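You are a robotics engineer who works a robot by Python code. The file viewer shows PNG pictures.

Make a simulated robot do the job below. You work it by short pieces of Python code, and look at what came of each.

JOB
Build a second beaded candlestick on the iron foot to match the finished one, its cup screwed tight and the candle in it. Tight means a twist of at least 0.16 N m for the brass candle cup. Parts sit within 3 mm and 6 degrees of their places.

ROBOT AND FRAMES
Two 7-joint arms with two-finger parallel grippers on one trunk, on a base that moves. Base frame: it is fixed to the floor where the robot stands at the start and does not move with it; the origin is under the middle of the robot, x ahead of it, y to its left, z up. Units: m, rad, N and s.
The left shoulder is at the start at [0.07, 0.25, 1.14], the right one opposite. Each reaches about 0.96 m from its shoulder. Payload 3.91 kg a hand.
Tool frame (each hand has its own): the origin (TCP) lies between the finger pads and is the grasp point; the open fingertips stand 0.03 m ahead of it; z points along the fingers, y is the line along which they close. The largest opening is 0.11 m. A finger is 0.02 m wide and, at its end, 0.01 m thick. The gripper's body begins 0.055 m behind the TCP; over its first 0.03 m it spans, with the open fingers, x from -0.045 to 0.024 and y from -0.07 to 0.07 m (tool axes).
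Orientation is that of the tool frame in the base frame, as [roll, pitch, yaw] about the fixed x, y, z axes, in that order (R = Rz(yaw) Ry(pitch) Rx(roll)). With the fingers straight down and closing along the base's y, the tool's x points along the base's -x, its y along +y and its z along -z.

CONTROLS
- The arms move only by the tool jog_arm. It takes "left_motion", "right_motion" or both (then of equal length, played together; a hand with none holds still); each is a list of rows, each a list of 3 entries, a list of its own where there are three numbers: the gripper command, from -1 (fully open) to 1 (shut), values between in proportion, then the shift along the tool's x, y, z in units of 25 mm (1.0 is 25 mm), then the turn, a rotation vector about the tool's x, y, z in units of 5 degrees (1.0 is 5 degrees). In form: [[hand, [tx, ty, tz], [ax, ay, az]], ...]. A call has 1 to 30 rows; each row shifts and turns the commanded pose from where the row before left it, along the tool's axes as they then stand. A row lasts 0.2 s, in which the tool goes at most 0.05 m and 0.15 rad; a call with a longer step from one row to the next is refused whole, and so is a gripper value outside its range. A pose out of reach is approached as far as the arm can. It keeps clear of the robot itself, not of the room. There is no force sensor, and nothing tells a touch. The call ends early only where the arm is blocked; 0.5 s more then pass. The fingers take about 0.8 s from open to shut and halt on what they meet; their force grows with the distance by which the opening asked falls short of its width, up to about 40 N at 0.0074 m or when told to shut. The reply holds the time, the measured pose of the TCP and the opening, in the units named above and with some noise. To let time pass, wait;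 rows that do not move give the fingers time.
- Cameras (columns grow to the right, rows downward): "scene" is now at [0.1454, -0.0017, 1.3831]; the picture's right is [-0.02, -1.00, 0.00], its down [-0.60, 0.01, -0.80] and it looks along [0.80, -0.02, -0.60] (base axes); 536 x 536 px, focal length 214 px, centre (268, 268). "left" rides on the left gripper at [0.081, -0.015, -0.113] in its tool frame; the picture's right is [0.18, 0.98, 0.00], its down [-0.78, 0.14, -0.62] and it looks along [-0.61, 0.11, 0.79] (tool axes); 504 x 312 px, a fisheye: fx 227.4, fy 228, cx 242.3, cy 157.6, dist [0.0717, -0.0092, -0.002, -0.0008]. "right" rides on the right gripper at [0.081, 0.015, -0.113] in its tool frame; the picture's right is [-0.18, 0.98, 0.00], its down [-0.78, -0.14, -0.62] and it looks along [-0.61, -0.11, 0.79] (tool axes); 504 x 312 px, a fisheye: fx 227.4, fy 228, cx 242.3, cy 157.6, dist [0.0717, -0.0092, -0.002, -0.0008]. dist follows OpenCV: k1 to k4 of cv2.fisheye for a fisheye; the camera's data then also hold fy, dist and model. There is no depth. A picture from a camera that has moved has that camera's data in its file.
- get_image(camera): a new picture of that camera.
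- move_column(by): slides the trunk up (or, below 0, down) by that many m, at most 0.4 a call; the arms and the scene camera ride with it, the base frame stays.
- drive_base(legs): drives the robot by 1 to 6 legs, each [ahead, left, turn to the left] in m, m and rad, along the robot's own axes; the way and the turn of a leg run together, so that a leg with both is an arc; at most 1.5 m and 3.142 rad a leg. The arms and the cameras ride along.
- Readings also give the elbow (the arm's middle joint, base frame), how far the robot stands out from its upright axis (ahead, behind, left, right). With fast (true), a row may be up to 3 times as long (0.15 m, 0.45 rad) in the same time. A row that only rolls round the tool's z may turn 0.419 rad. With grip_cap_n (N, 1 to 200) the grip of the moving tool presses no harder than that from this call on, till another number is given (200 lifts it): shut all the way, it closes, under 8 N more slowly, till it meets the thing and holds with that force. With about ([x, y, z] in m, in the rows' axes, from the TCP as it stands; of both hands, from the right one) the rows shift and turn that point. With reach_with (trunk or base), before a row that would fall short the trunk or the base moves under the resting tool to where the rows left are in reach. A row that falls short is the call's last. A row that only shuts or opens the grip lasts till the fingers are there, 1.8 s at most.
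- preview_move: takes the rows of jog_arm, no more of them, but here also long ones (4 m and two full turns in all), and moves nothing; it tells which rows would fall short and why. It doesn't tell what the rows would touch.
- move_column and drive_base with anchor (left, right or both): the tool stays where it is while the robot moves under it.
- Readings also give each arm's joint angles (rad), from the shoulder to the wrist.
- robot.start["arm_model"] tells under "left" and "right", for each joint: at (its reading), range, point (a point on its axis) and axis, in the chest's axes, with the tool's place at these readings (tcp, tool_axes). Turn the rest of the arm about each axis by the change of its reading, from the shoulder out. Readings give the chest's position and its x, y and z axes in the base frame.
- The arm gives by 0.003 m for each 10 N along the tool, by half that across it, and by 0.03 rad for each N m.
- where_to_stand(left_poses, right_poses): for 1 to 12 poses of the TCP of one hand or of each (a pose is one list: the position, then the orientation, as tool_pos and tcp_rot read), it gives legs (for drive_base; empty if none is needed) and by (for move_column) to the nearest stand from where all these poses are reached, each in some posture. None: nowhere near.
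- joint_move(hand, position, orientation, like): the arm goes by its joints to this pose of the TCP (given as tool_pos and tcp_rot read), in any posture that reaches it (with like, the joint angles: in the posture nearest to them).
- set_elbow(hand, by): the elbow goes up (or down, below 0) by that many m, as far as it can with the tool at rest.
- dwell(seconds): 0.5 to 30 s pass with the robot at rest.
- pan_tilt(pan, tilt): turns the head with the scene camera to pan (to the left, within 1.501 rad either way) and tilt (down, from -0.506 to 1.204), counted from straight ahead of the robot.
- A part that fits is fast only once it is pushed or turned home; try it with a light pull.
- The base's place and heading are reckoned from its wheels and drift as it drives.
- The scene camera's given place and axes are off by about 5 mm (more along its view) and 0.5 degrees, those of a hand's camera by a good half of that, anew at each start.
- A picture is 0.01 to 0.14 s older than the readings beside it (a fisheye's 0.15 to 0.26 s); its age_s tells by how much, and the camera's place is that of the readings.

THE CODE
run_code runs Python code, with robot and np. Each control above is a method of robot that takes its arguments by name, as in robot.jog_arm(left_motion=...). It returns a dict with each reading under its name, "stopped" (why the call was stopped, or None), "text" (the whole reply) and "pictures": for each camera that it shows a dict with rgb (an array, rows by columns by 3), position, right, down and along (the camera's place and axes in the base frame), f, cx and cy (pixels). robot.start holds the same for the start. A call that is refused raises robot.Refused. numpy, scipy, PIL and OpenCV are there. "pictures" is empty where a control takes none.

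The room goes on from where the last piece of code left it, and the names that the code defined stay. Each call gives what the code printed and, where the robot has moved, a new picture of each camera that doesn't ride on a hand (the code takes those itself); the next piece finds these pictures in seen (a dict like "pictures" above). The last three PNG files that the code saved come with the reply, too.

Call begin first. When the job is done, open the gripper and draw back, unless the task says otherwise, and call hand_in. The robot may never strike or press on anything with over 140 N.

Request:
begin()

```text
The code runs in /workdir/runs/start0.
time_s: 0.0
left_tool_pos: [0.603, 0.2614, 1.1047]
left_tcp_rot: [-3.141, -0.002, 3.141]
left_opening: 0.1096
left_joint angles: [1.539, 0.75, -1.107, 1.651, 1.581, -2.012, 0.897]
left_elbow: [0.376, 0.5101, 1.1374]
right_tool_pos: [0.4657, -0.1862, 1.0828]
right_tcp_rot: [-3.141, -0.002, 3.14]
right_opening: 0.1098
right_joint angles: [1.461, 0.749, -1.035, 2.101, -1.403, 2.007, -1.773]
right_elbow: [0.3731, -0.5071, 1.1153]
trunk travel left (down, up): [-0.575, 0.365]
robot x, y, heading: [-0.0027, -0.0007, 0.005]
stands out: [0.661, 0.29, 0.595, 0.591]
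chest position: [0.0054, 0.0007, 1.1397]
chest axes: [[1.0, 0.0, -0.004], [0.0, 1.0, -0.0001], [0.004, 0.0001, 1.0]]
head pan, tilt: [-0.021, 0.642]
at 0 s; pictures: scene
```

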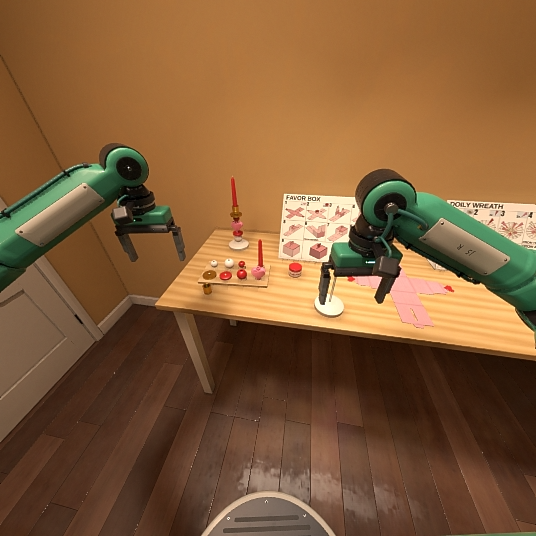

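```python
from PIL import Image
import cv2, os
print(robot.start.keys())
print(robot.start['text'])
print(robot.start['arm_model'])
for c in ['scene','left','right']:
    r=robot.get_image(camera=c)
    p=r['pictures'][c]
    print(c,{k:v for k,v in p.items() if k!='rgb'})
    im=Image.fromarray(p['rgb'])
    if c=='scene':
        im=im.crop((160,160,400,340)).resize((1200,900),Image.LANCZOS)
    else:
        im=im.resize((1008,624),Image.LANCZOS)
    im.save(c+'.png')
print(r.keys())
```

```text
dict_keys(['stopped', 'text', 'time_s', 'left_tool_pos', 'left_tcp_rot', 'left_opening', 'left_joint angles', 'left_elbow', 'right_tool_pos', 'right_tcp_rot', 'right_opening', 'right_joint angles', 'right_elbow', 'trunk travel left (down, up)', 'robot x, y, heading', 'stands out', 'chest position', 'chest axes', 'head pan, tilt', 'pictures', 'arm_model'])
time_s: 0.0
left_tool_pos: [0.603, 0.2614, 1.1047]
left_tcp_rot: [-3.141, -0.002, 3.141]
left_opening: 0.1096
left_joint angles: [1.539, 0.75, -1.107, 1.651, 1.581, -2.012, 0.897]
left_elbow: [0.376, 0.5101, 1.1374]
right_tool_pos: [0.4657, -0.1862, 1.0828]
right_tcp_rot: [-3.141, -0.002, 3.14]
right_opening: 0.1098
right_joint angles: [1.461, 0.749, -1.035, 2.101, -1.403, 2.007, -1.773]
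right_elbow: [0.3731, -0.5071, 1.1153]
trunk travel left (down, up): [-0.575, 0.365]
robot x, y, heading: [-0.0027, -0.0007, 0.005]
stands out: [0.661, 0.29, 0.595, 0.591]
chest position: [0.0054, 0.0007, 1.1397]
chest axes: [[1.0, 0.0, -0.004], [0.0, 1.0, -0.0001], [0.004, 0.0001, 1.0]]
head pan, tilt: [-0.021, 0.642]
{'left': {'at': [1.53973, 0.75136, -1.10724, 1.65161, 1.58179, -2.01184, 0.8978], 'range': [[-1.15192, 2.96706], [-0.40143, 2.56563], [-2.56563, 2.56563], [0.03491, 2.51327], [-2.86234, 2.86234], [-2.00713, 2.00713], [-3.00197, 3.00197]], 'point': [[0.0654, 0.1742, 0.0006], [0.0654, 0.2498, 0.0006], [0.1531, 0.3317, -0.0017], [0.3701, 0.5098, 0.0014], [0.4521, 0.4387, 0.0527], [0.5934, 0.2609, 0.161], [0.5937, 0.2609, 0.106]], 'axis': [[0.0, -1.0, -0.0001], [0.027, -0.0001, 0.9996], [-0.7305, -0.6826, 0.0196], [0.2809, -0.3266, -0.9025], [-0.5614, 0.7067, -0.4305], [-0.7814, -0.624, -0.0053], [-0.0066, -0.0002, 1.0]], 'slides': [False, False, False, False, False, False, False], 'tcp': [0.5946, 0.2609, -0.029], 'tool_axes': [[-1.0, -0.0008, -0.0066], [-0.0008, 1.0, 0.0002], [0.0066, 0.0002, -1.0]]}, 'right': {'at': [1.46032, 0.7484, -1.03481, 2.1019, -1.40255, 2.00713, -1.77291], 'range': [[-1.15192, 2.96706], [-0.40143, 2.56563], [-2.56563, 2.56563], [0.03491, 2.51327], [-2.86234, 2.86234], [-2.00713, 2.00713], [-3.00197, 3.00197]], 'point': [[0.0654, -0.1746, 0.0006], [0.0654, -0.2502, 0.0006], [0.1528, -0.3318, -0.0088], [0.3696, -0.5098, -0.0217], [0.4098, -0.41, 0.0316], [0.455, -0.1866, 0.1383], [0.4554, -0.1866, 0.0833]], 'axis': [[0.0, -1.0, -0.0001], [-0.1063, 0.0001, -0.9943], [0.7286, -0.6805, -0.078], [-0.2541, -0.3743, 0.8918], [0.1794, 0.8878, 0.4238], [-0.9795, 0.2012, -0.0069], [0.007, -0.0002, -1.0]], 'slides': [False, False, False, False,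 False, False, False], 'tcp': [0.4563, -0.1866, -0.0517], 'tool_axes': [[-1.0, 0.0005, -0.007], [0.0005, 1.0, -0.0002], [0.007, -0.0002, -1.0]]}}
scene {'position': array([ 0.1454, -0.0017,  1.3831]), 'right': array([-2.100e-02, -9.998e-01,  2.000e-04]), 'down': array([-0.6021,  0.0125, -0.7983]), 'along': array([ 0.7981, -0.0169, -0.6023]), 'f': 214.0, 'cx': 268.0, 'cy': 268.0, 'age_s': 0.078}
left {'position': array([0.5227, 0.245 , 1.2183]), 'right': array([-1.786e-01,  9.840e-01, -9.000e-04]), 'down': array([0.7763, 0.1414, 0.6144]), 'along': array([ 0.6046,  0.109 , -0.789 ]), 'f': 227.4, 'cx': 242.3, 'cy': 157.6, 'fy': 228.0, 'dist': array([ 0.0717, -0.0092, -0.002 , -0.0008]), 'model': 'fisheye', 'age_s': 0.179}
right {'position': array([ 0.3848, -0.171 ,  1.196 ]), 'right': array([ 1.779e-01,  9.840e-01, -9.000e-04]), 'down': array([ 0.7757, -0.1397,  0.6156]), 'along': array([ 0.6056, -0.1102, -0.7881]), 'f': 227.4, 'cx': 242.3, 'cy': 157.6, 'fy': 228.0, 'dist': array([ 0.0717, -0.0092, -0.002 , -0.0008]), 'model': 'fisheye', 'age_s': 0.171}
dict_keys(['stopped', 'text', 'taken', 'pictures'])
at 0 s; pictures: scene.png, left.png, right.png
```

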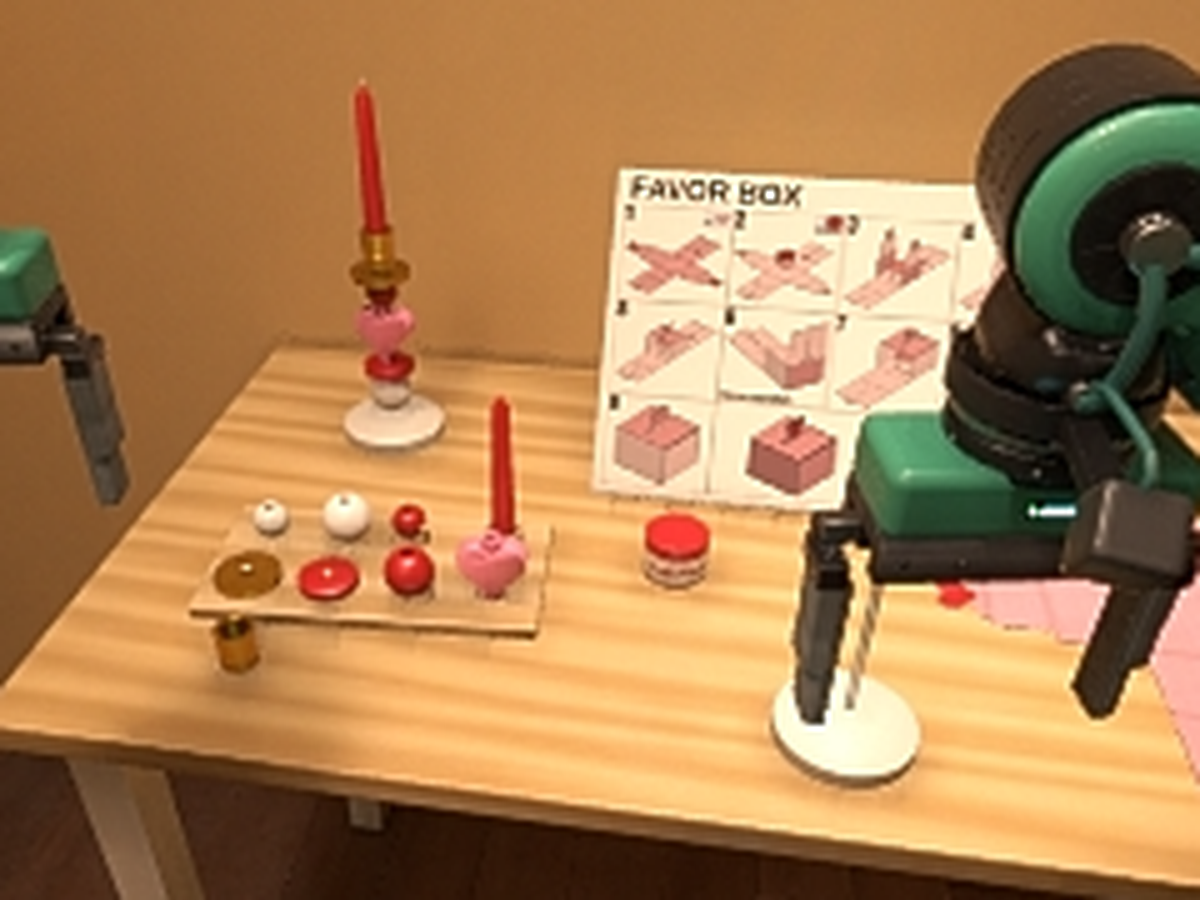

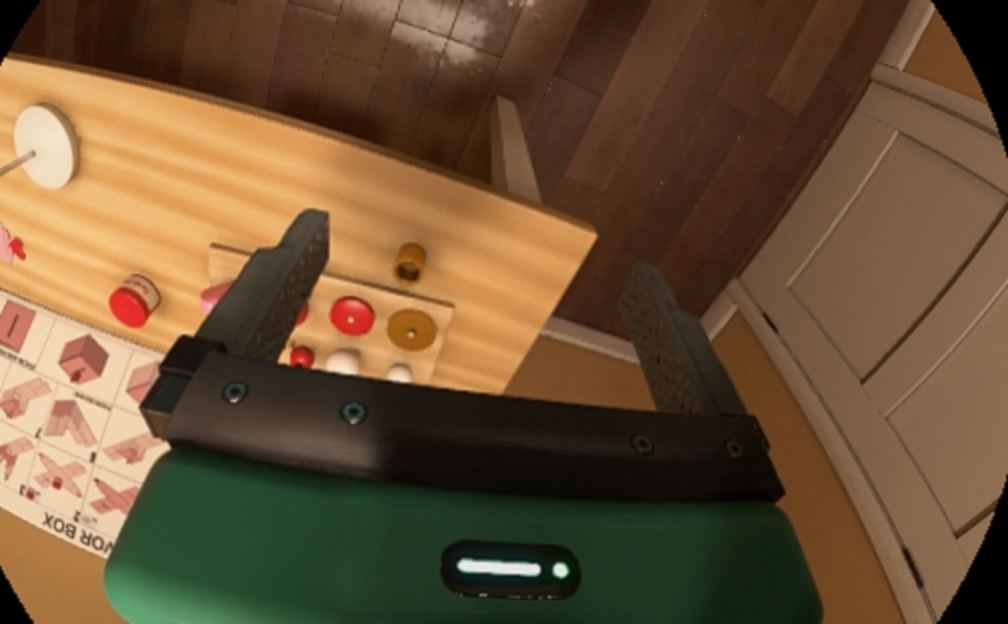

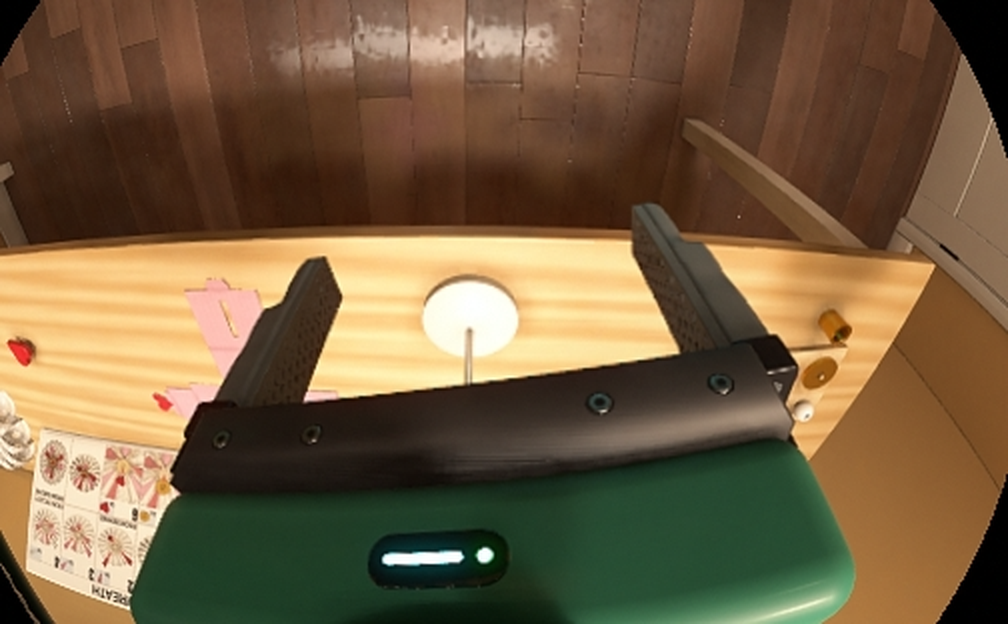

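```python
from scipy.spatial.transform import Rotation as Rot
from scipy.optimize import least_squares
np.set_printoptions(precision=4,suppress=True)
def camR(p):
    R=np.array([p['right'],p['down'],p['along']],float).T
    u,s,vt=np.linalg.svd(R); return u@vt
def ray(p,u,v):
    x=(u-p['cx'])/p['f']; y=(v-p['cy'])/p.get('fy',p['f'])
    if p.get('model')=='fisheye':
        td=np.hypot(x,y); k=p['dist']; t=td
        for i in range(20):
            t=t-(t*(1+k[0]*t**2+k[1]*t**4+k[2]*t**6+k[3]*t**8)-td)/(1+3*k[0]*t**2+5*k[1]*t**4+7*k[2]*t**6+9*k[3]*t**8)
        d=np.array([x/max(td,1e-9)*np.sin(t),y/max(td,1e-9)*np.sin(t),np.cos(t)])
    else:
        d=np.array([x,y,1.]); d/=np.linalg.norm(d)
    return np.array(p['position'],float),camR(p)@d
def proj(p,X):
    X=np.asarray(X,float)
    c=(X-np.array(p['position']))@camR(p)
    if p.get('model')=='fisheye':
        r=np.hypot(c[...,0],c[...,1]); t=np.arctan2(r,c[...,2]); k=p['dist']
        td=t*(1+k[0]*t**2+k[1]*t**4+k[2]*t**6+k[3]*t**8)
        x=c[...,0]/np.maximum(r,1e-9)*td; y=c[...,1]/np.maximum(r,1e-9)*td
    else:
        x=c[...,0]/c[...,2]; y=c[...,1]/c[...,2]
    return np.stack([p['cx']+p['f']*x,p['cy']+p.get('fy',p['f'])*y],-1)
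def onz(p,u,v,z):
    o,d=ray(p,u,v); return o+d*(z-o[2])/d[2]
def tri(obs):
    A=np.zeros((3,3));b=np.zeros(3)
    for p,u,v in obs:
        o,d=ray(p,u,v); M=np.eye(3)-np.outer(d,d); A+=M;b+=M@o
    X=np.linalg.solve(A,b)
    return X,[np.round(proj(p,X)-[u,v],1) for p,u,v in obs]
def pic(c): return robot.get_image(camera=c)['pictures'][c]
def save(p,name,box=None,s=2):
    im=Image.fromarray(p['rgb'])
    if box: im=im.crop(box)
    im.resize((int(im.width*s),int(im.height*s)),Image.BICUBIC).save(name+'.png')
S0,L0,R0=pic('scene'),pic('left'),pic('right')
print('foot',tri([(S0,160+850/5,160+708/5),(R0,469/2,328/2),(L0,34/2,153/2)]))
print('pan',tri([(S0,160+245/5,160+570/5),(R0,820/2,376/2),(L0,411/2,333/2)]))
print('corner',tri([(S0,155.5,303),(R0,935/2,265/2),(L0,597/2,235/2)]))
print('cup top',tri([(S0,160+233/5,160+628/5),(R0,842/2,333/2),(L0,408/2,270/2)]))
for n,(u,v) in dict(model=(395,420),jar=(676,570),sign=(592,490),bl=(277,345),edge=(1200,870)).items():
    print(n,onz(S0,160+u/5,160+v/5,0.75))
```

```text
foot (array([ 0.682 , -0.2394,  0.8277]), [array([ 1.1, -0.9]), array([ 1.1, -0. ]), array([ 1.1, -1.2])])
pan (array([0.8646, 0.2263, 0.8186]), [array([ 1.8, -1.2]), array([ 0.8, -0.5]), array([ 2.5, -1.4])])
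corner (array([0.7188, 0.4056, 0.7932]), [array([ 1.2, -0.3]), array([0. , 0.1]), array([ 1.8, -0.5])])
cup top (array([0.7693, 0.2164, 0.8355]), [array([ 1.3, -0.9]), array([ 0.4, -0.1]), array([ 2.2, -1.5])])
model [1.2177 0.143  0.75  ]
jar [ 0.9345 -0.1473  0.75  ]
sign [ 1.0702 -0.0757  0.75  ]
bl [1.4107 0.3123 0.75  ]
edge [ 0.5928 -0.4716  0.75  ]
at 0 s; pictures: none, as the robot has not moved
```

```python
for n,(u,v) in dict(model=(395,420),jar=(676,570),sign=(592,490),bl=(277,345),edge=(1200,870),edge2=(0,728),rodtop=(880,590)).items():
    print(n,onz(S0,160+u/5,160+v/5,0.795))
ST=dict(robot.start)
GR={'left':-1.,'right':-1.}
def upd(r):
    for k,v in r.items():
        if k not in('pictures',): ST[k]=v
    if r.get('stopped'): print('STOPPED:',r['stopped'])
    return r
def pose(h):
    return np.array(ST[h+'_tool_pos'],float),Rot.from_euler('xyz',ST[h+'_tcp_rot']).as_matrix()
def mkrows(p0,R0,p1,R1,g,step=0.03,astep=0.12,nmin=1):
    rv=Rot.from_matrix(R0.T@R1).as_rotvec()
    n=max(nmin,int(np.ceil(np.linalg.norm(p1-p0)/step)),int(np.ceil(np.linalg.norm(rv)/astep)))
    rows=[];R=R0
    for i in range(n):
        rows.append([float(g),(R.T@(p1-p0)/n/0.025).tolist(),(np.degrees(rv/n)/5).tolist()])
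        R=R@Rot.from_rotvec(rv/n).as_matrix()
    return rows
def play(h,rows,**kw):
    for i in range(0,len(rows),30):
        r=upd(robot.jog_arm(**{h+'_motion':rows[i:i+30]},**kw))
        if r.get('stopped'): print(r['text']);break
    return r
def go(h,p=None,R=None,g=None,step=0.03,astep=0.12,v=True,**kw):
    p0,R0=pose(h)
    p=p0 if p is None else np.array(p,float); R=R0 if R is None else R
    if g is not None: GR[h]=g
    r=play(h,mkrows(p0,R0,p,R,GR[h],step,astep),**kw)
    p2,R2=pose(h)
    if v: print(h,'at',p2,'err mm',np.round((p2-p)*1000,1),'deg',np.round(np.degrees(Rot.from_matrix(R2@R.T).as_rotvec()),1),'open',ST[h+'_opening'])
    return r
def TR(yaw,tilt,up=True):
    # fingers point along heading yaw (deg), tilt deg below horizontal; up: camera (tool x) on upper side
    y,t=np.radians([yaw,tilt])
    z=np.array([np.cos(y)*np.cos(t),np.sin(y)*np.cos(t),-np.sin(t)])
    x=np.array([np.cos(y)*np.sin(t),np.sin(y)*np.sin(t),np.cos(t)])
    if not up: x=-x
    return np.array([x,np.cross(z,x),z]).T
def eul(R): return Rot.from_matrix(R).as_euler('xyz').tolist()
def prev(h,p,R):
    p0,R0=pose(h)
    rows=mkrows(p0,R0,np.array(p,float),R,GR[h],0.1,0.3)
    return robot.preview_move(**{h+'_motion':rows})['text']
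r=upd(robot.drive_base(legs=[[0,0,-0.19],[0.12,0,0]]))
print(r['text'])
```

```text
model [1.1415 0.1327 0.795 ]
jar [ 0.8784 -0.1369  0.795 ]
sign [ 1.0044 -0.0705  0.795 ]
bl [1.3208 0.29   0.795 ]
edge [ 0.561  -0.4382  0.795 ]
edge2 [0.7021 0.3862 0.795 ]
rodtop [ 0.8473 -0.3088  0.795 ]
time_s: 2.2
left_tool_pos: [0.755, 0.1179, 1.1082]
left_tcp_rot: [3.142, 0.003, 2.945]
left_opening: 0.1096
left_joint angles: [1.541, 0.754, -1.107, 1.655, 1.583, -2.014, 0.899]
left_elbow: [0.5803, 0.4057, 1.1378]
right_tool_pos: [0.5323, -0.2952, 1.0854]
right_tcp_rot: [3.14, 0.002, 2.947]
right_opening: 0.1098
right_joint angles: [1.463, 0.749, -1.033, 2.105, -1.4, 2.009, -1.77]
right_elbow: [0.3808, -0.5934, 1.1164]
trunk travel left (down, up): [-0.575, 0.365]
robot x, y, heading: [0.1134, -0.0235, -0.19]
stands out: [0.657, 0.29, 0.596, 0.591]
chest position: [0.1167, -0.0213, 1.1406]
chest axes: [[0.9809, -0.1946, -0.0021], [0.1946, 0.9809, -0.0002], [0.0021, -0.0002, 1.0]]
head pan, tilt: [-0.021, 0.642]
at 2 s; pictures: scene
```

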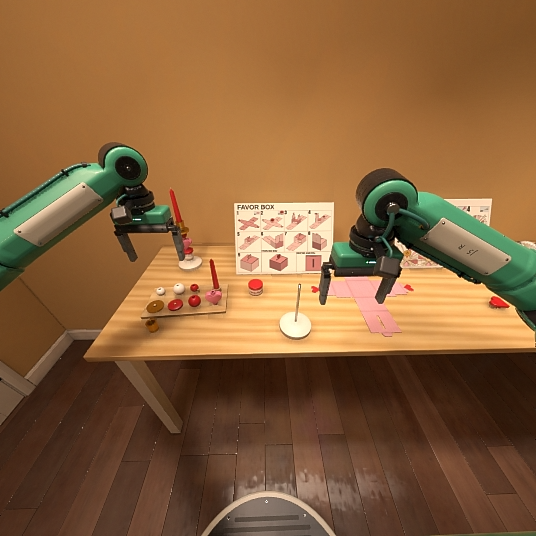

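```python
AM=robot.start['arm_model']
def chest():
    return np.array(ST['chest position']),np.array(ST['chest axes']).T
def fk(h,q,full=False):
    m=AM[h]; R=np.eye(3); t=np.zeros(3); pts=[]
    for i in range(7):
        a=np.array(m['axis'][i]);a=a/np.linalg.norm(a); c=np.array(m['point'][i])
        pts.append(R@c+t)
        Ri=Rot.from_rotvec(a*(q[i]-m['at'][i])).as_matrix()
        t=R@(c-Ri@c)+t; R=R@Ri
    cp,cR=chest()
    p=cR@(R@np.array(m['tcp'])+t)+cp; RR=cR@R@np.array(m['tool_axes']).T
    if full: return p,RR,np.array(pts)@cR.T+cp
    return p,RR
def ik(h,p,R,q0,w=0.002):
    rg=np.array(AM[h]['range']); q0=np.clip(np.array(q0,float),rg[:,0]+.02,rg[:,1]-.02)
    def f(q):
        pp,RR=fk(h,q)
        return np.r_[pp-p,0.2*Rot.from_matrix(RR@R.T).as_rotvec(),w*(q-q0)]
    s=least_squares(f,q0,bounds=(rg[:,0]+.01,rg[:,1]-.01))
    return s.x,np.linalg.norm(s.fun[:6])
for h in ['left','right']:
    print(fk(h,ST[h+'_joint angles'])[0],pose(h)[0])
rng=np.random.default_rng(0)
def sols(h,p,R,n=12):
    rg=np.array(AM[h]['range']);out=[]
    for i in range(n):
        q0=np.array(ST[h+'_joint angles']); q0[4:]=rng.uniform(rg[4:,0],rg[4:,1])
        q,e=ik(h,np.array(p),R,q0,w=0.0005)
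        if e<0.002: print(np.round(q,2),np.round(fk(h,q,True)[2][3],2))
sols('left',[0.75,0.2,1.05],TR(-11,35),8)
print()
sols('right',[0.6,-0.35,1.05],TR(30,35),8)
S1=seen['scene']; save(S1,'a',(120,170,360,350),5)
print(tri([(S0,160+850/5,160+708/5),(R0,469/2,328/2),(L0,34/2,153/2),(S1,296,321)]))
```

```text
[0.7497 0.12   1.1111] [0.755  0.1179 1.1082]
[ 0.5267 -0.2932  1.0894] [ 0.5323 -0.2952  1.0854]
[ 1.27  1.28 -1.18  2.25  0.76 -1.17 -2.06] [0.43 0.56 1.11]
[ 1.47  1.3  -1.41  2.25 -2.38  1.13  1.13] [0.43 0.56 1.13]
[ 1.29  1.28 -1.2   2.25 -2.39  1.17  1.08] [0.43 0.56 1.11]
[ 1.47  1.29 -1.4   2.25  0.76 -1.13 -2.01] [0.43 0.56 1.13]
[ 1.2   1.27 -1.1   2.25 -2.39  1.19  1.06] [0.43 0.56 1.1 ]
[ 1.3   1.28 -1.22  2.25  0.76 -1.16 -2.06] [0.43 0.56 1.11]
[ 1.36  1.29 -1.28  2.25 -2.38  1.15  1.1 ] [0.43 0.56 1.12]

[ 1.34  1.27 -1.26  2.26  1.26 -0.77 -2.76] [ 0.19 -0.67  1.12]
[ 1.48  1.28 -1.42  2.26  1.27 -0.73 -2.74] [ 0.19 -0.68  1.13]
[ 1.31  1.26 -1.22  2.26 -1.88  0.78  0.38] [ 0.19 -0.67  1.11]
[ 1.25  1.26 -1.15  2.26 -1.88  0.8   0.37] [ 0.19 -0.67  1.1 ]
[ 1.41  1.27 -1.33  2.26  1.27 -0.75 -2.75] [ 0.19 -0.68  1.12]
(array([ 0.6811, -0.239 ,  0.8273]), [array([ 1.1, -0.6]), array([ 1.2, -0.5]), array([ 1.3, -1.6]), array([ 0.1, -0.9])])
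at 2 s; pictures: a.png
```

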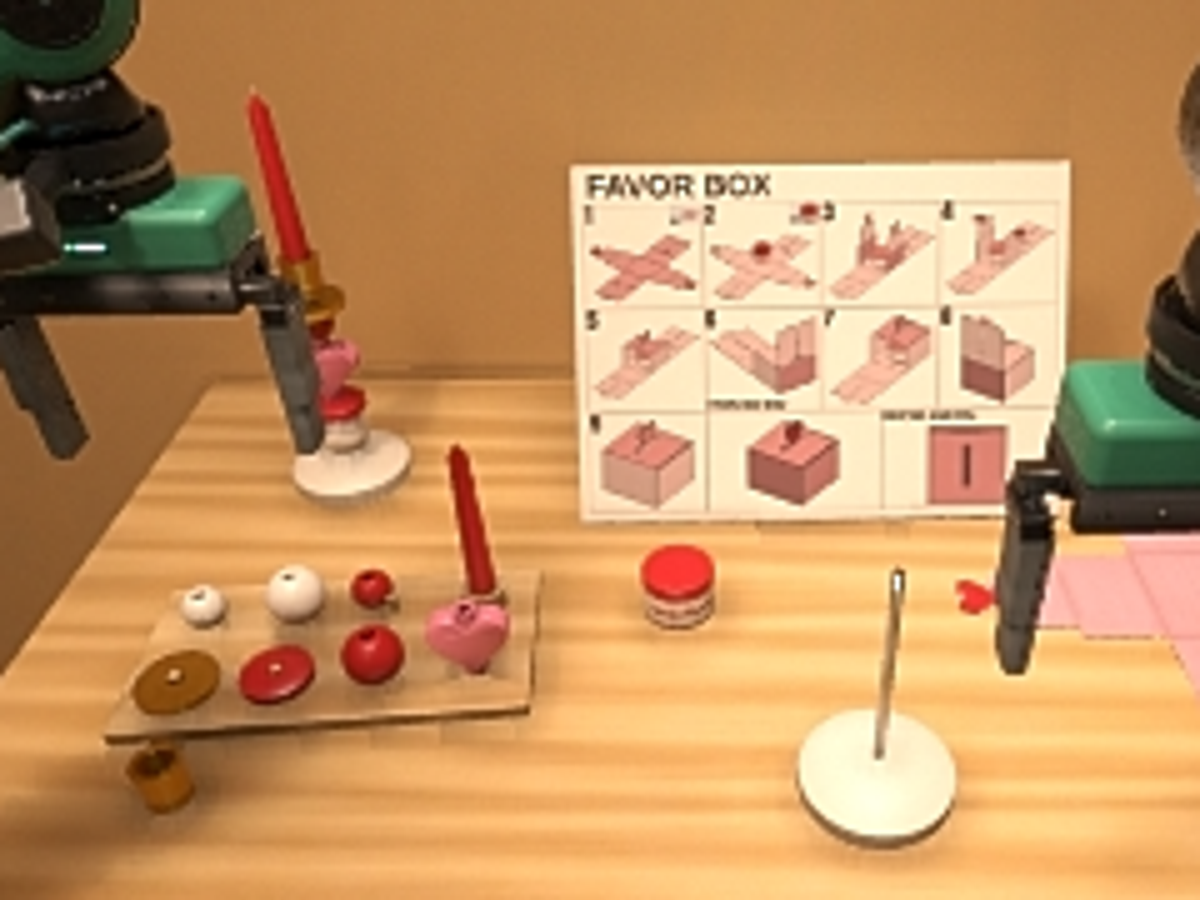

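```python
r=upd(robot.joint_move(hand='left',position=[0.75,0.2,1.09],orientation=eul(TR(-11,35)),like=[1.47,1.29,-1.4,2.25,0.76,-1.13,-2.01]))
print(r['text'])
r=upd(robot.joint_move(hand='right',position=[0.6,-0.38,1.07],orientation=eul(TR(35,35)),like=[1.41,1.27,-1.33,2.26,-1.88,0.78,0.38]))
print(r['text'])
L1=pic('left');R1=pic('right');save(L1,'a');save(R1,'b')
```

```text
time_s: 6.7
left_tool_pos: [0.7506, 0.1998, 1.0899]
left_tcp_rot: [3.135, -0.958, -0.187]
left_opening: 0.1096
left_joint angles: [1.503, 1.293, -1.306, 2.257, 0.871, -1.201, -2.075]
left_elbow: [0.4326, 0.5567, 1.1365]
right_tool_pos: [0.5343, -0.2939, 1.0846]
right_tcp_rot: [-3.14, -0.003, 2.947]
right_opening: 0.1098
right_joint angles: [1.459, 0.747, -1.035, 2.1, -1.403, 2.007, -1.775]
right_elbow: [0.3808, -0.5934, 1.1164]
trunk travel left (down, up): [-0.575, 0.365]
robot x, y, heading: [0.1135, -0.0234, -0.19]
stands out: [0.61, 0.29, 0.706, 0.591]
chest position: [0.119, -0.0214, 1.1406]
chest axes: [[0.9809, -0.1946, -0.0033], [0.1946, 0.9809, -0.0006], [0.0033, -0.0001, 1.0]]
head pan, tilt: [-0.021, 0.642]
time_s: 10.2
left_tool_pos: [0.7505, 0.1988, 1.0899]
left_tcp_rot: [3.137, -0.958, -0.19]
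left_opening: 0.1096
left_joint angles: [1.515, 1.295, -1.321, 2.255, 0.871, -1.196, -2.073]
left_elbow: [0.4326, 0.5585, 1.1428]
right_tool_pos: [0.5996, -0.3797, 1.0702]
right_tcp_rot: [3.14, -0.959, 0.617]
right_opening: 0.1098
right_joint angles: [1.346, 1.33, -1.199, 2.199, -1.588, 0.768, 0.073]
right_elbow: [0.1695, -0.6759, 1.1224]
trunk travel left (down, up): [-0.575, 0.365]
robot x, y, heading: [0.1135, -0.0234, -0.19]
stands out: [0.614, 0.29, 0.705, 0.711]
chest position: [0.1179, -0.0216, 1.1417]
chest axes: [[0.9809, -0.1947, -0.0028], [0.1947, 0.9809, 0.0], [0.0027, -0.0006, 1.0]]
head pan, tilt: [-0.021, 0.642]
at 10 s; pictures: scene, a.png, b.png
```

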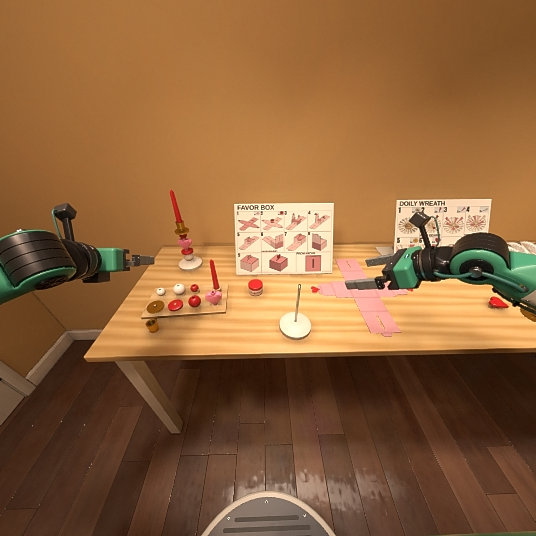

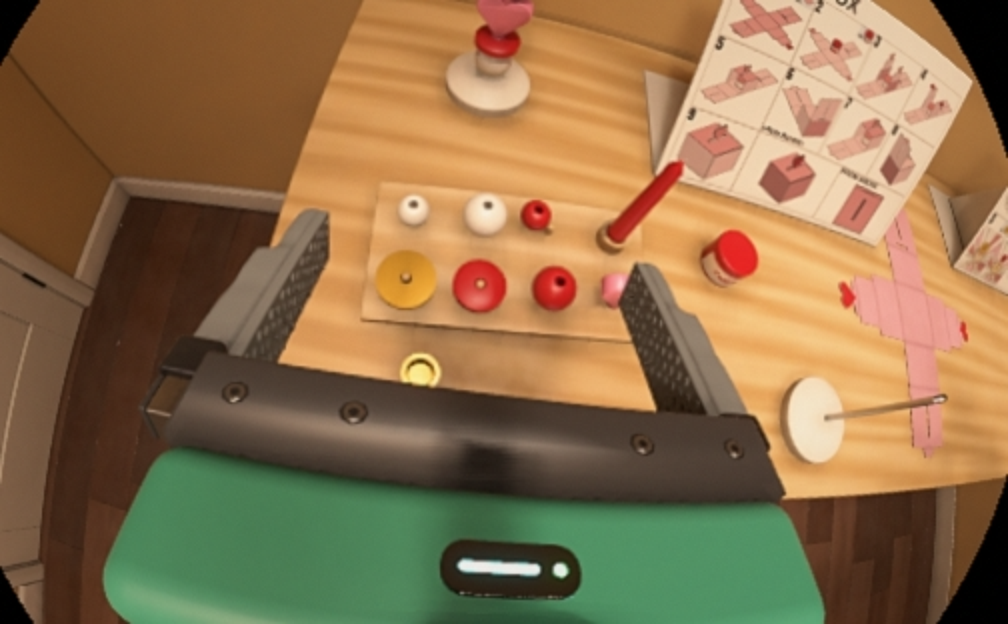

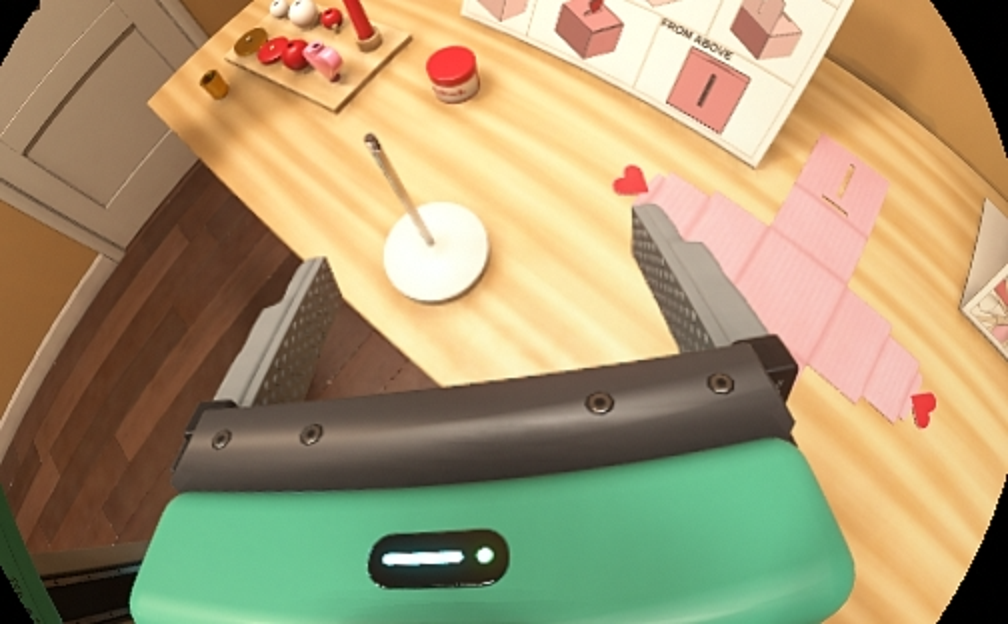

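```python
s1=lambda u,v:(S1,120+u/5,170+v/5)
print('rodtop',tri([s1(898,572),(R1,369/2,137/2),(L1,944/2,398/2)]))
print('rodbot',tri([s1(879,756),(R1,431/2,243/2),(L1,828/2,416/2)]))
print('candletop',tri([s1(456,447),(L1,680/2,164/2)]))
print('model wb',tri([s1(346,433),(L1,493/2,62/2),(S0,160+390/5,160+388/5)]))
print('bigwhite',tri([s1(296,592),(L1,485/2,214/2),(R1,304/2,13/2)]))
print('smallred',tri([s1(371,588),(L1,536/2,215/2),(R1,331/2,18/2)]))
print('bigred',tri([s1(372,654),(L1,554/2,288/2),(R1,294/2,54/2)]))
print(prev('left',[0.98,0.21,1.0],TR(-22,5)))
go('left',[0.98,0.21,1.0],TR(-22,5))
L2=pic('left');save(L2,'a')
```

```text
rodtop (array([ 0.6788, -0.2362,  0.9866]), [array([ 0.3, -0.5]), array([-1.2,  1.3]), array([-0.5, -0.6])])
rodbot (array([ 0.6785, -0.2379,  0.8308]), [array([ 0.3, -1.1]), array([-0.3,  0.8]), array([-1. ,  0.5])])
candletop (array([0.8978, 0.0091, 0.9614]), [array([ 0.2, -0.6]), array([-0.8,  1.1])])
model wb (array([1.106 , 0.1243, 0.8537]), [array([-0.8, -0.6]), array([-1.2,  1.4]), array([ 1.1, -0.1])])
bigwhite (array([0.9201, 0.1463, 0.8336]), [array([ 0.7, -0.8]), array([-1.1,  0.3]), array([-0.3,  0.7])])
smallred (array([0.9215, 0.0929, 0.8282]), [array([ 0.5, -1.2]), array([-1.1,  0.5]), array([-0.3,  1.1])])
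bigred (array([0.8391, 0.0875, 0.8365]), [array([ 0.2, -1.2]), array([-0.8,  0.9]), array([0.1, 0.9])])
every row is in reach
left at [0.9785 0.2131 0.9998] err mm [-1.5  3.1 -0.2] deg [ 0.2  0.1 -0.1] open 0.1096
at 12 s; pictures: scene, a.png
```

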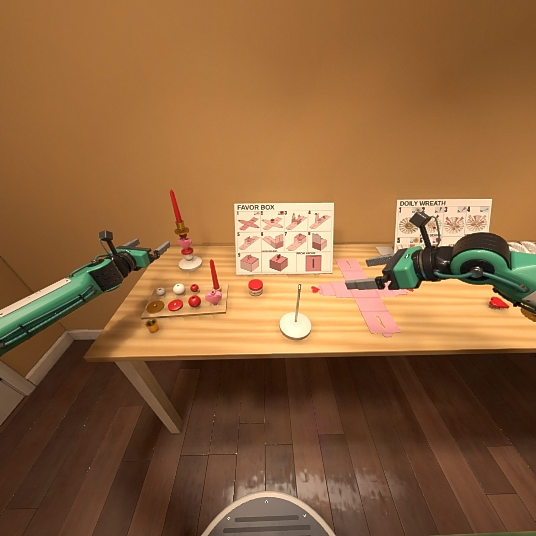

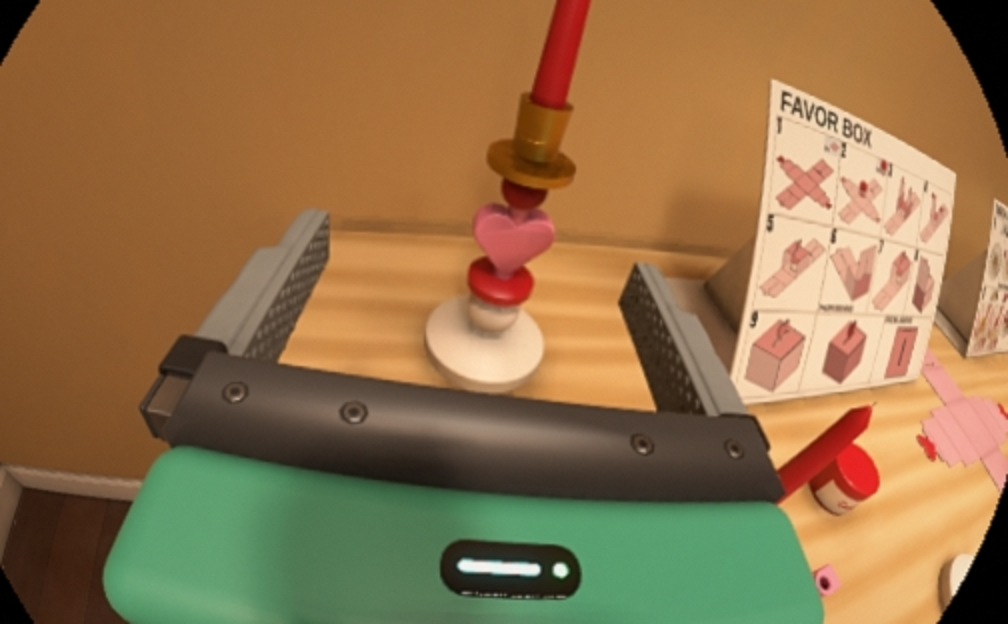

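```python
def view(p,X,name,half=0.06,N=800,up=np.array([0,0,1.])):
    # rectified pinhole view centred on X; returns a camera dict
    o=np.array(p['position'],float); a=np.array(X)-o; D=np.linalg.norm(a); a/=D
    r=np.cross(a,up); r/=np.linalg.norm(r); d=np.cross(a,r)
    f=N/2*D/half
    uu,vv=np.meshgrid(np.arange(N),np.arange(N))
    P=o+a+r*((uu-N/2)/f)[...,None]+d*((vv-N/2)/f)[...,None]
    m=proj(p,P).astype(np.float32)
    img=cv2.remap(p['rgb'],m[...,0],m[...,1],cv2.INTER_CUBIC)
    if name: Image.fromarray(img).save(name+'.png')
    return dict(rgb=img,position=o,right=r,down=d,along=a,f=f,cx=N/2,cy=N/2)
go('left',[1.015,0.19,0.94],TR(-28,2))
L3=pic('left');save(L3,'a')
V3=view(L3,[1.11,0.125,0.92],'b',0.11,1000)
V2=view(L2,[1.11,0.125,0.92],'c',0.11,1000)
```

```text
left at [1.0164 0.1888 0.9407] err mm [ 1.4 -1.2  0.7] deg [ 0.1 -0.3  0.2] open 0.1096
at 13 s; pictures: scene, a.png, b.png, c.png
```

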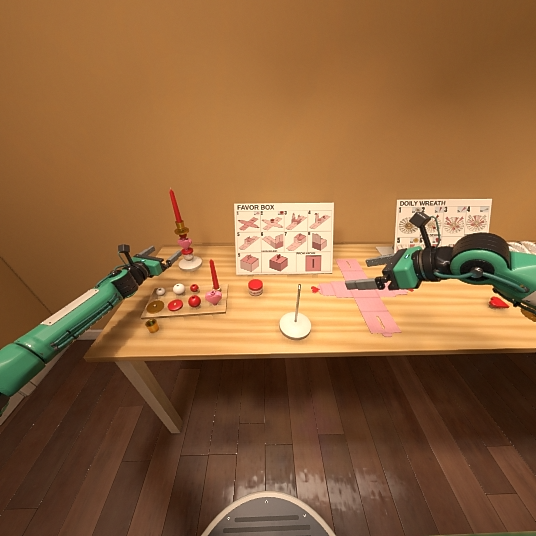

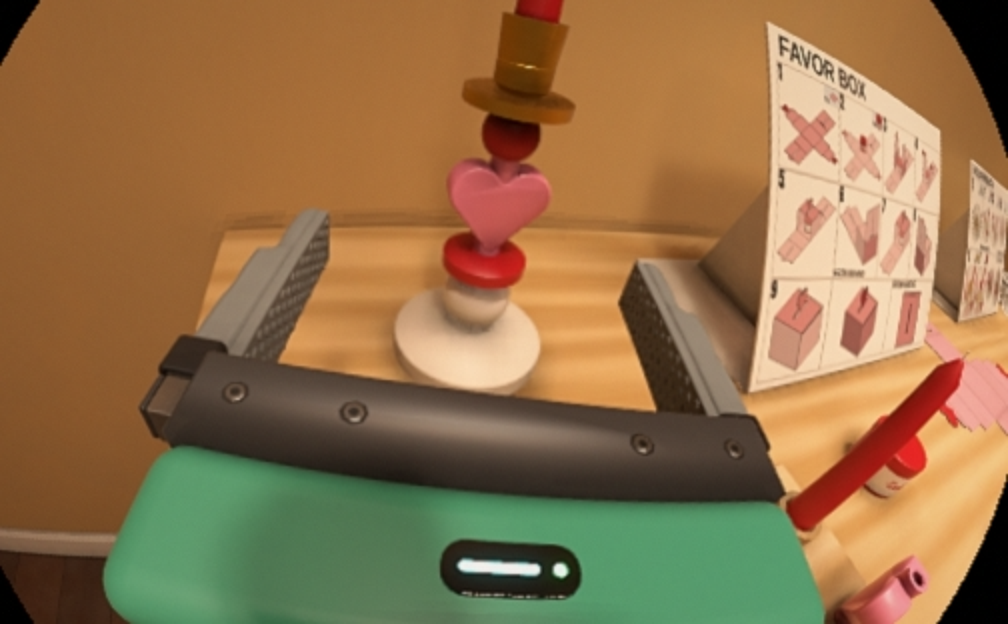

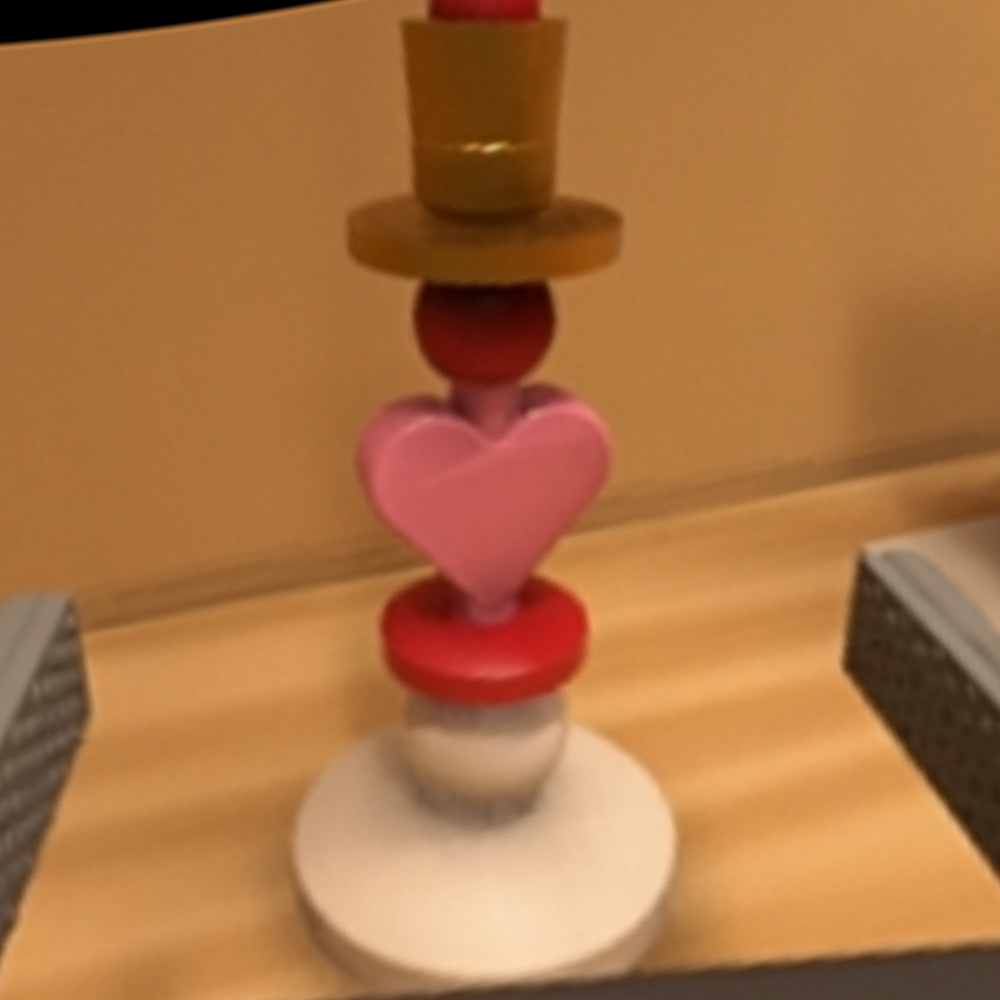

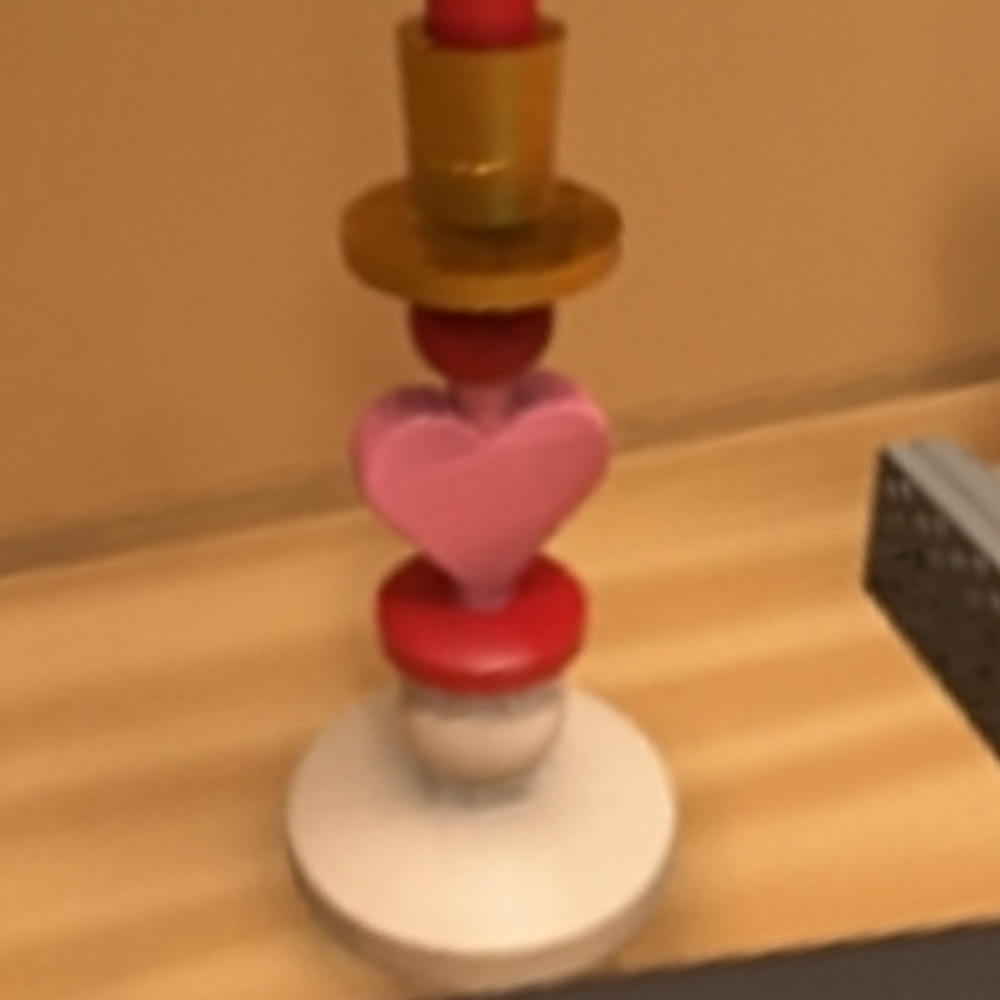

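```python
X,res=tri([(V3,485,735),(V2,484,712),(L1,493/2,62/2),s1(346,433)]);print(X,res)
X2,res=tri([(V3,485,845),(V2,482,812),(L1,488/2,80/2),s1(352,462)]);print(X2,res)
MX=np.array([1.106,0.128])
def onaxis(p,u,v,xy):
    o,d=ray(p,u,v); t=((xy-o[:2])@d[:2])/(d[:2]@d[:2]); return o+t*d
for n,(u0,u1,v) in dict(foot=(293,677,845),white=(402,568,735),disc=(382,589,630),heart=(357,612,455),red=(414,555,320),pan=(346,624,228),cupb=(412,556,147),cupt=(400,568,20),candle=(430,542,5)).items():
    a=onaxis(V3,u0,v,X[:2]);b=onaxis(V3,u1,v,X[:2]);c=onaxis(V3,(u0+u1)/2,v,X[:2])
    da=ray(V3,u0,v)[1];db=ray(V3,u1,v)[1]
    print(n,'dia',round(2*np.linalg.norm(c-V3['position'])*np.sin(np.arccos(da@db)/2)*1000,1),'z',round(c[2],4))
go('left',[0.93,0.22,0.98],TR(-20,8))
go('left',[0.80,0.17,0.93],TR(-11,12))
L4=pic('left');save(L4,'a')
V4=view(L4,[0.88,0.12,0.83],'b',0.15,1200)
```

```text
[1.1208 0.1214 0.8457] [array([2.6, 7.8]), array([5.1, 9.7]), array([-1.1, -0.4]), array([ 0.5, -0.9])]
[1.1201 0.1228 0.8131] [array([ 0.3, -0.5]), array([4.5, 5.8]), array([-1.3,  0.5]), array([ 0.5, -0.7])]
foot dia 102.4 z 0.8117
white dia 42.4 z 0.8482
disc dia 50.3 z 0.8797
heart dia 57.4 z 0.9261
red dia 30.2 z 0.9576
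pan dia 57.1 z 0.9771
cupb dia 28.9 z 0.9933
cupt dia 32.1 z 1.0168
candle dia 21.3 z 1.0194
left at [0.9295 0.2223 0.9812] err mm [-0.5  2.3  1.2] deg [-0.1  0.1  0. ] open 0.1096
left at [0.8018 0.1675 0.9292] err mm [ 1.8 -2.5 -0.8] deg [ 0.1 -0.1  0.1] open 0.1096
at 17 s; pictures: scene, a.png, b.png
```

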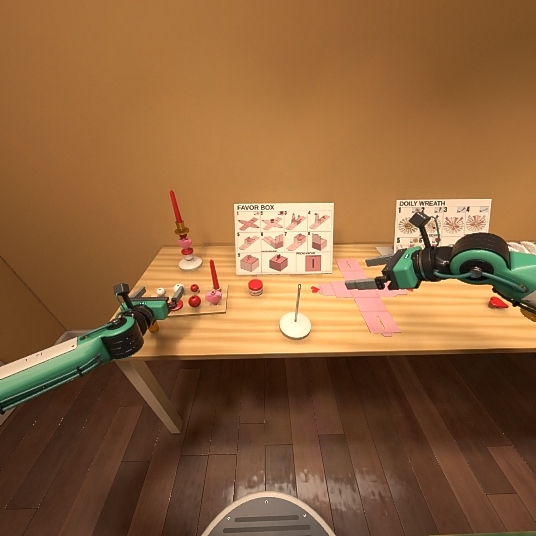

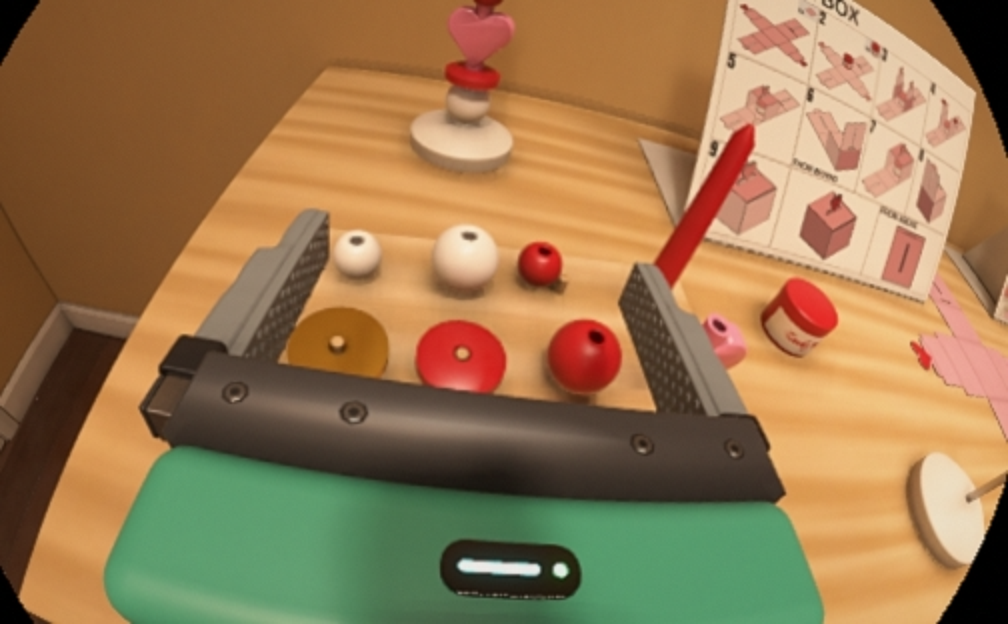

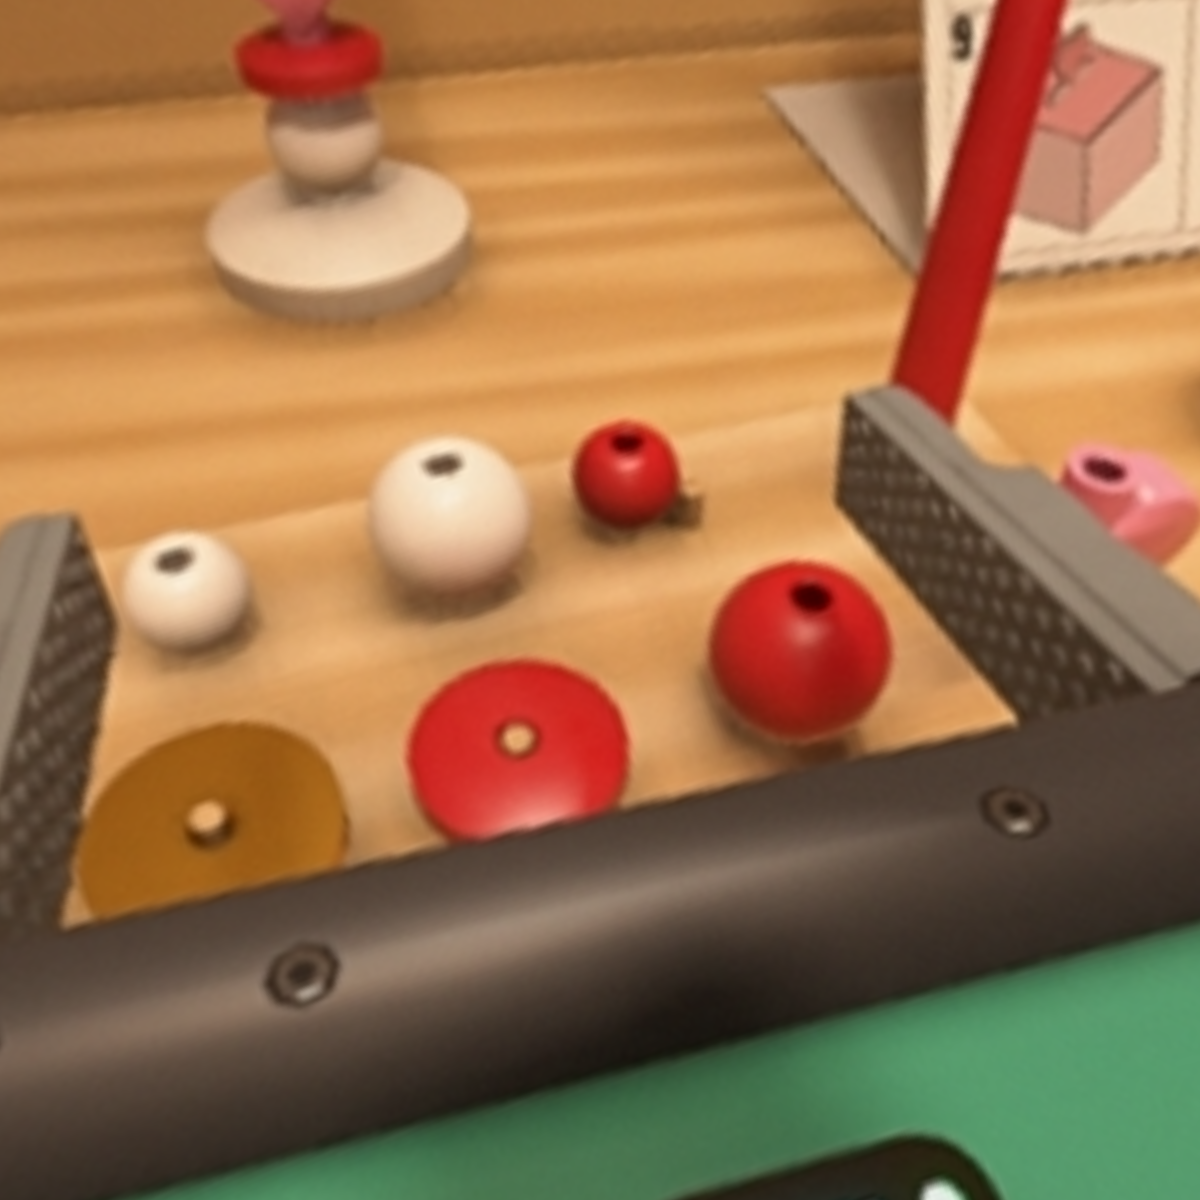

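```python
ps=[pic('left') for i in range(6)]
for p in ps: print(p['position'],p['along'],p['right'])
def still(h='left'):
    return upd(robot.jog_arm(**{h+'_motion':[[GR[h],[0,0,0],[0,0,0]]]}))
for i in range(5):
    r=still(); print(r['left_tool_pos'],r['left_tcp_rot'],r['time_s'],list(r['pictures']))
print(robot.get_image(camera='left')['text'])
```

```text
[0.7126 0.1987 1.0303] [ 0.6142 -0.2296 -0.755 ] [-0.1518 -0.9732  0.1724]
[0.7126 0.1987 1.0303] [ 0.6142 -0.2296 -0.755 ] [-0.1518 -0.9732  0.1724]
[0.7126 0.1987 1.0303] [ 0.6142 -0.2296 -0.755 ] [-0.1518 -0.9732  0.1724]
[0.7126 0.1987 1.0303] [ 0.6142 -0.2296 -0.755 ] [-0.1518 -0.9732  0.1724]
[0.7126 0.1987 1.0303] [ 0.6142 -0.2296 -0.755 ] [-0.1518 -0.9732  0.1724]
[0.7126 0.1987 1.0303] [ 0.6142 -0.2296 -0.755 ] [-0.1518 -0.9732  0.1724]
[0.8018, 0.1674, 0.9293] [-3.134, -1.363, -0.198] 17.6 []
[0.8018, 0.1674, 0.9293] [-3.134, -1.363, -0.198] 17.9 []
[0.8018, 0.1674, 0.9293] [-3.134, -1.363, -0.198] 18.2 []
[0.8018, 0.1674, 0.9293] [-3.134, -1.363, -0.198] 18.5 []
[0.8018, 0.1674, 0.9293] [-3.134, -1.363, -0.198] 18.8 []
taken
at 19 s; pictures: scene
```

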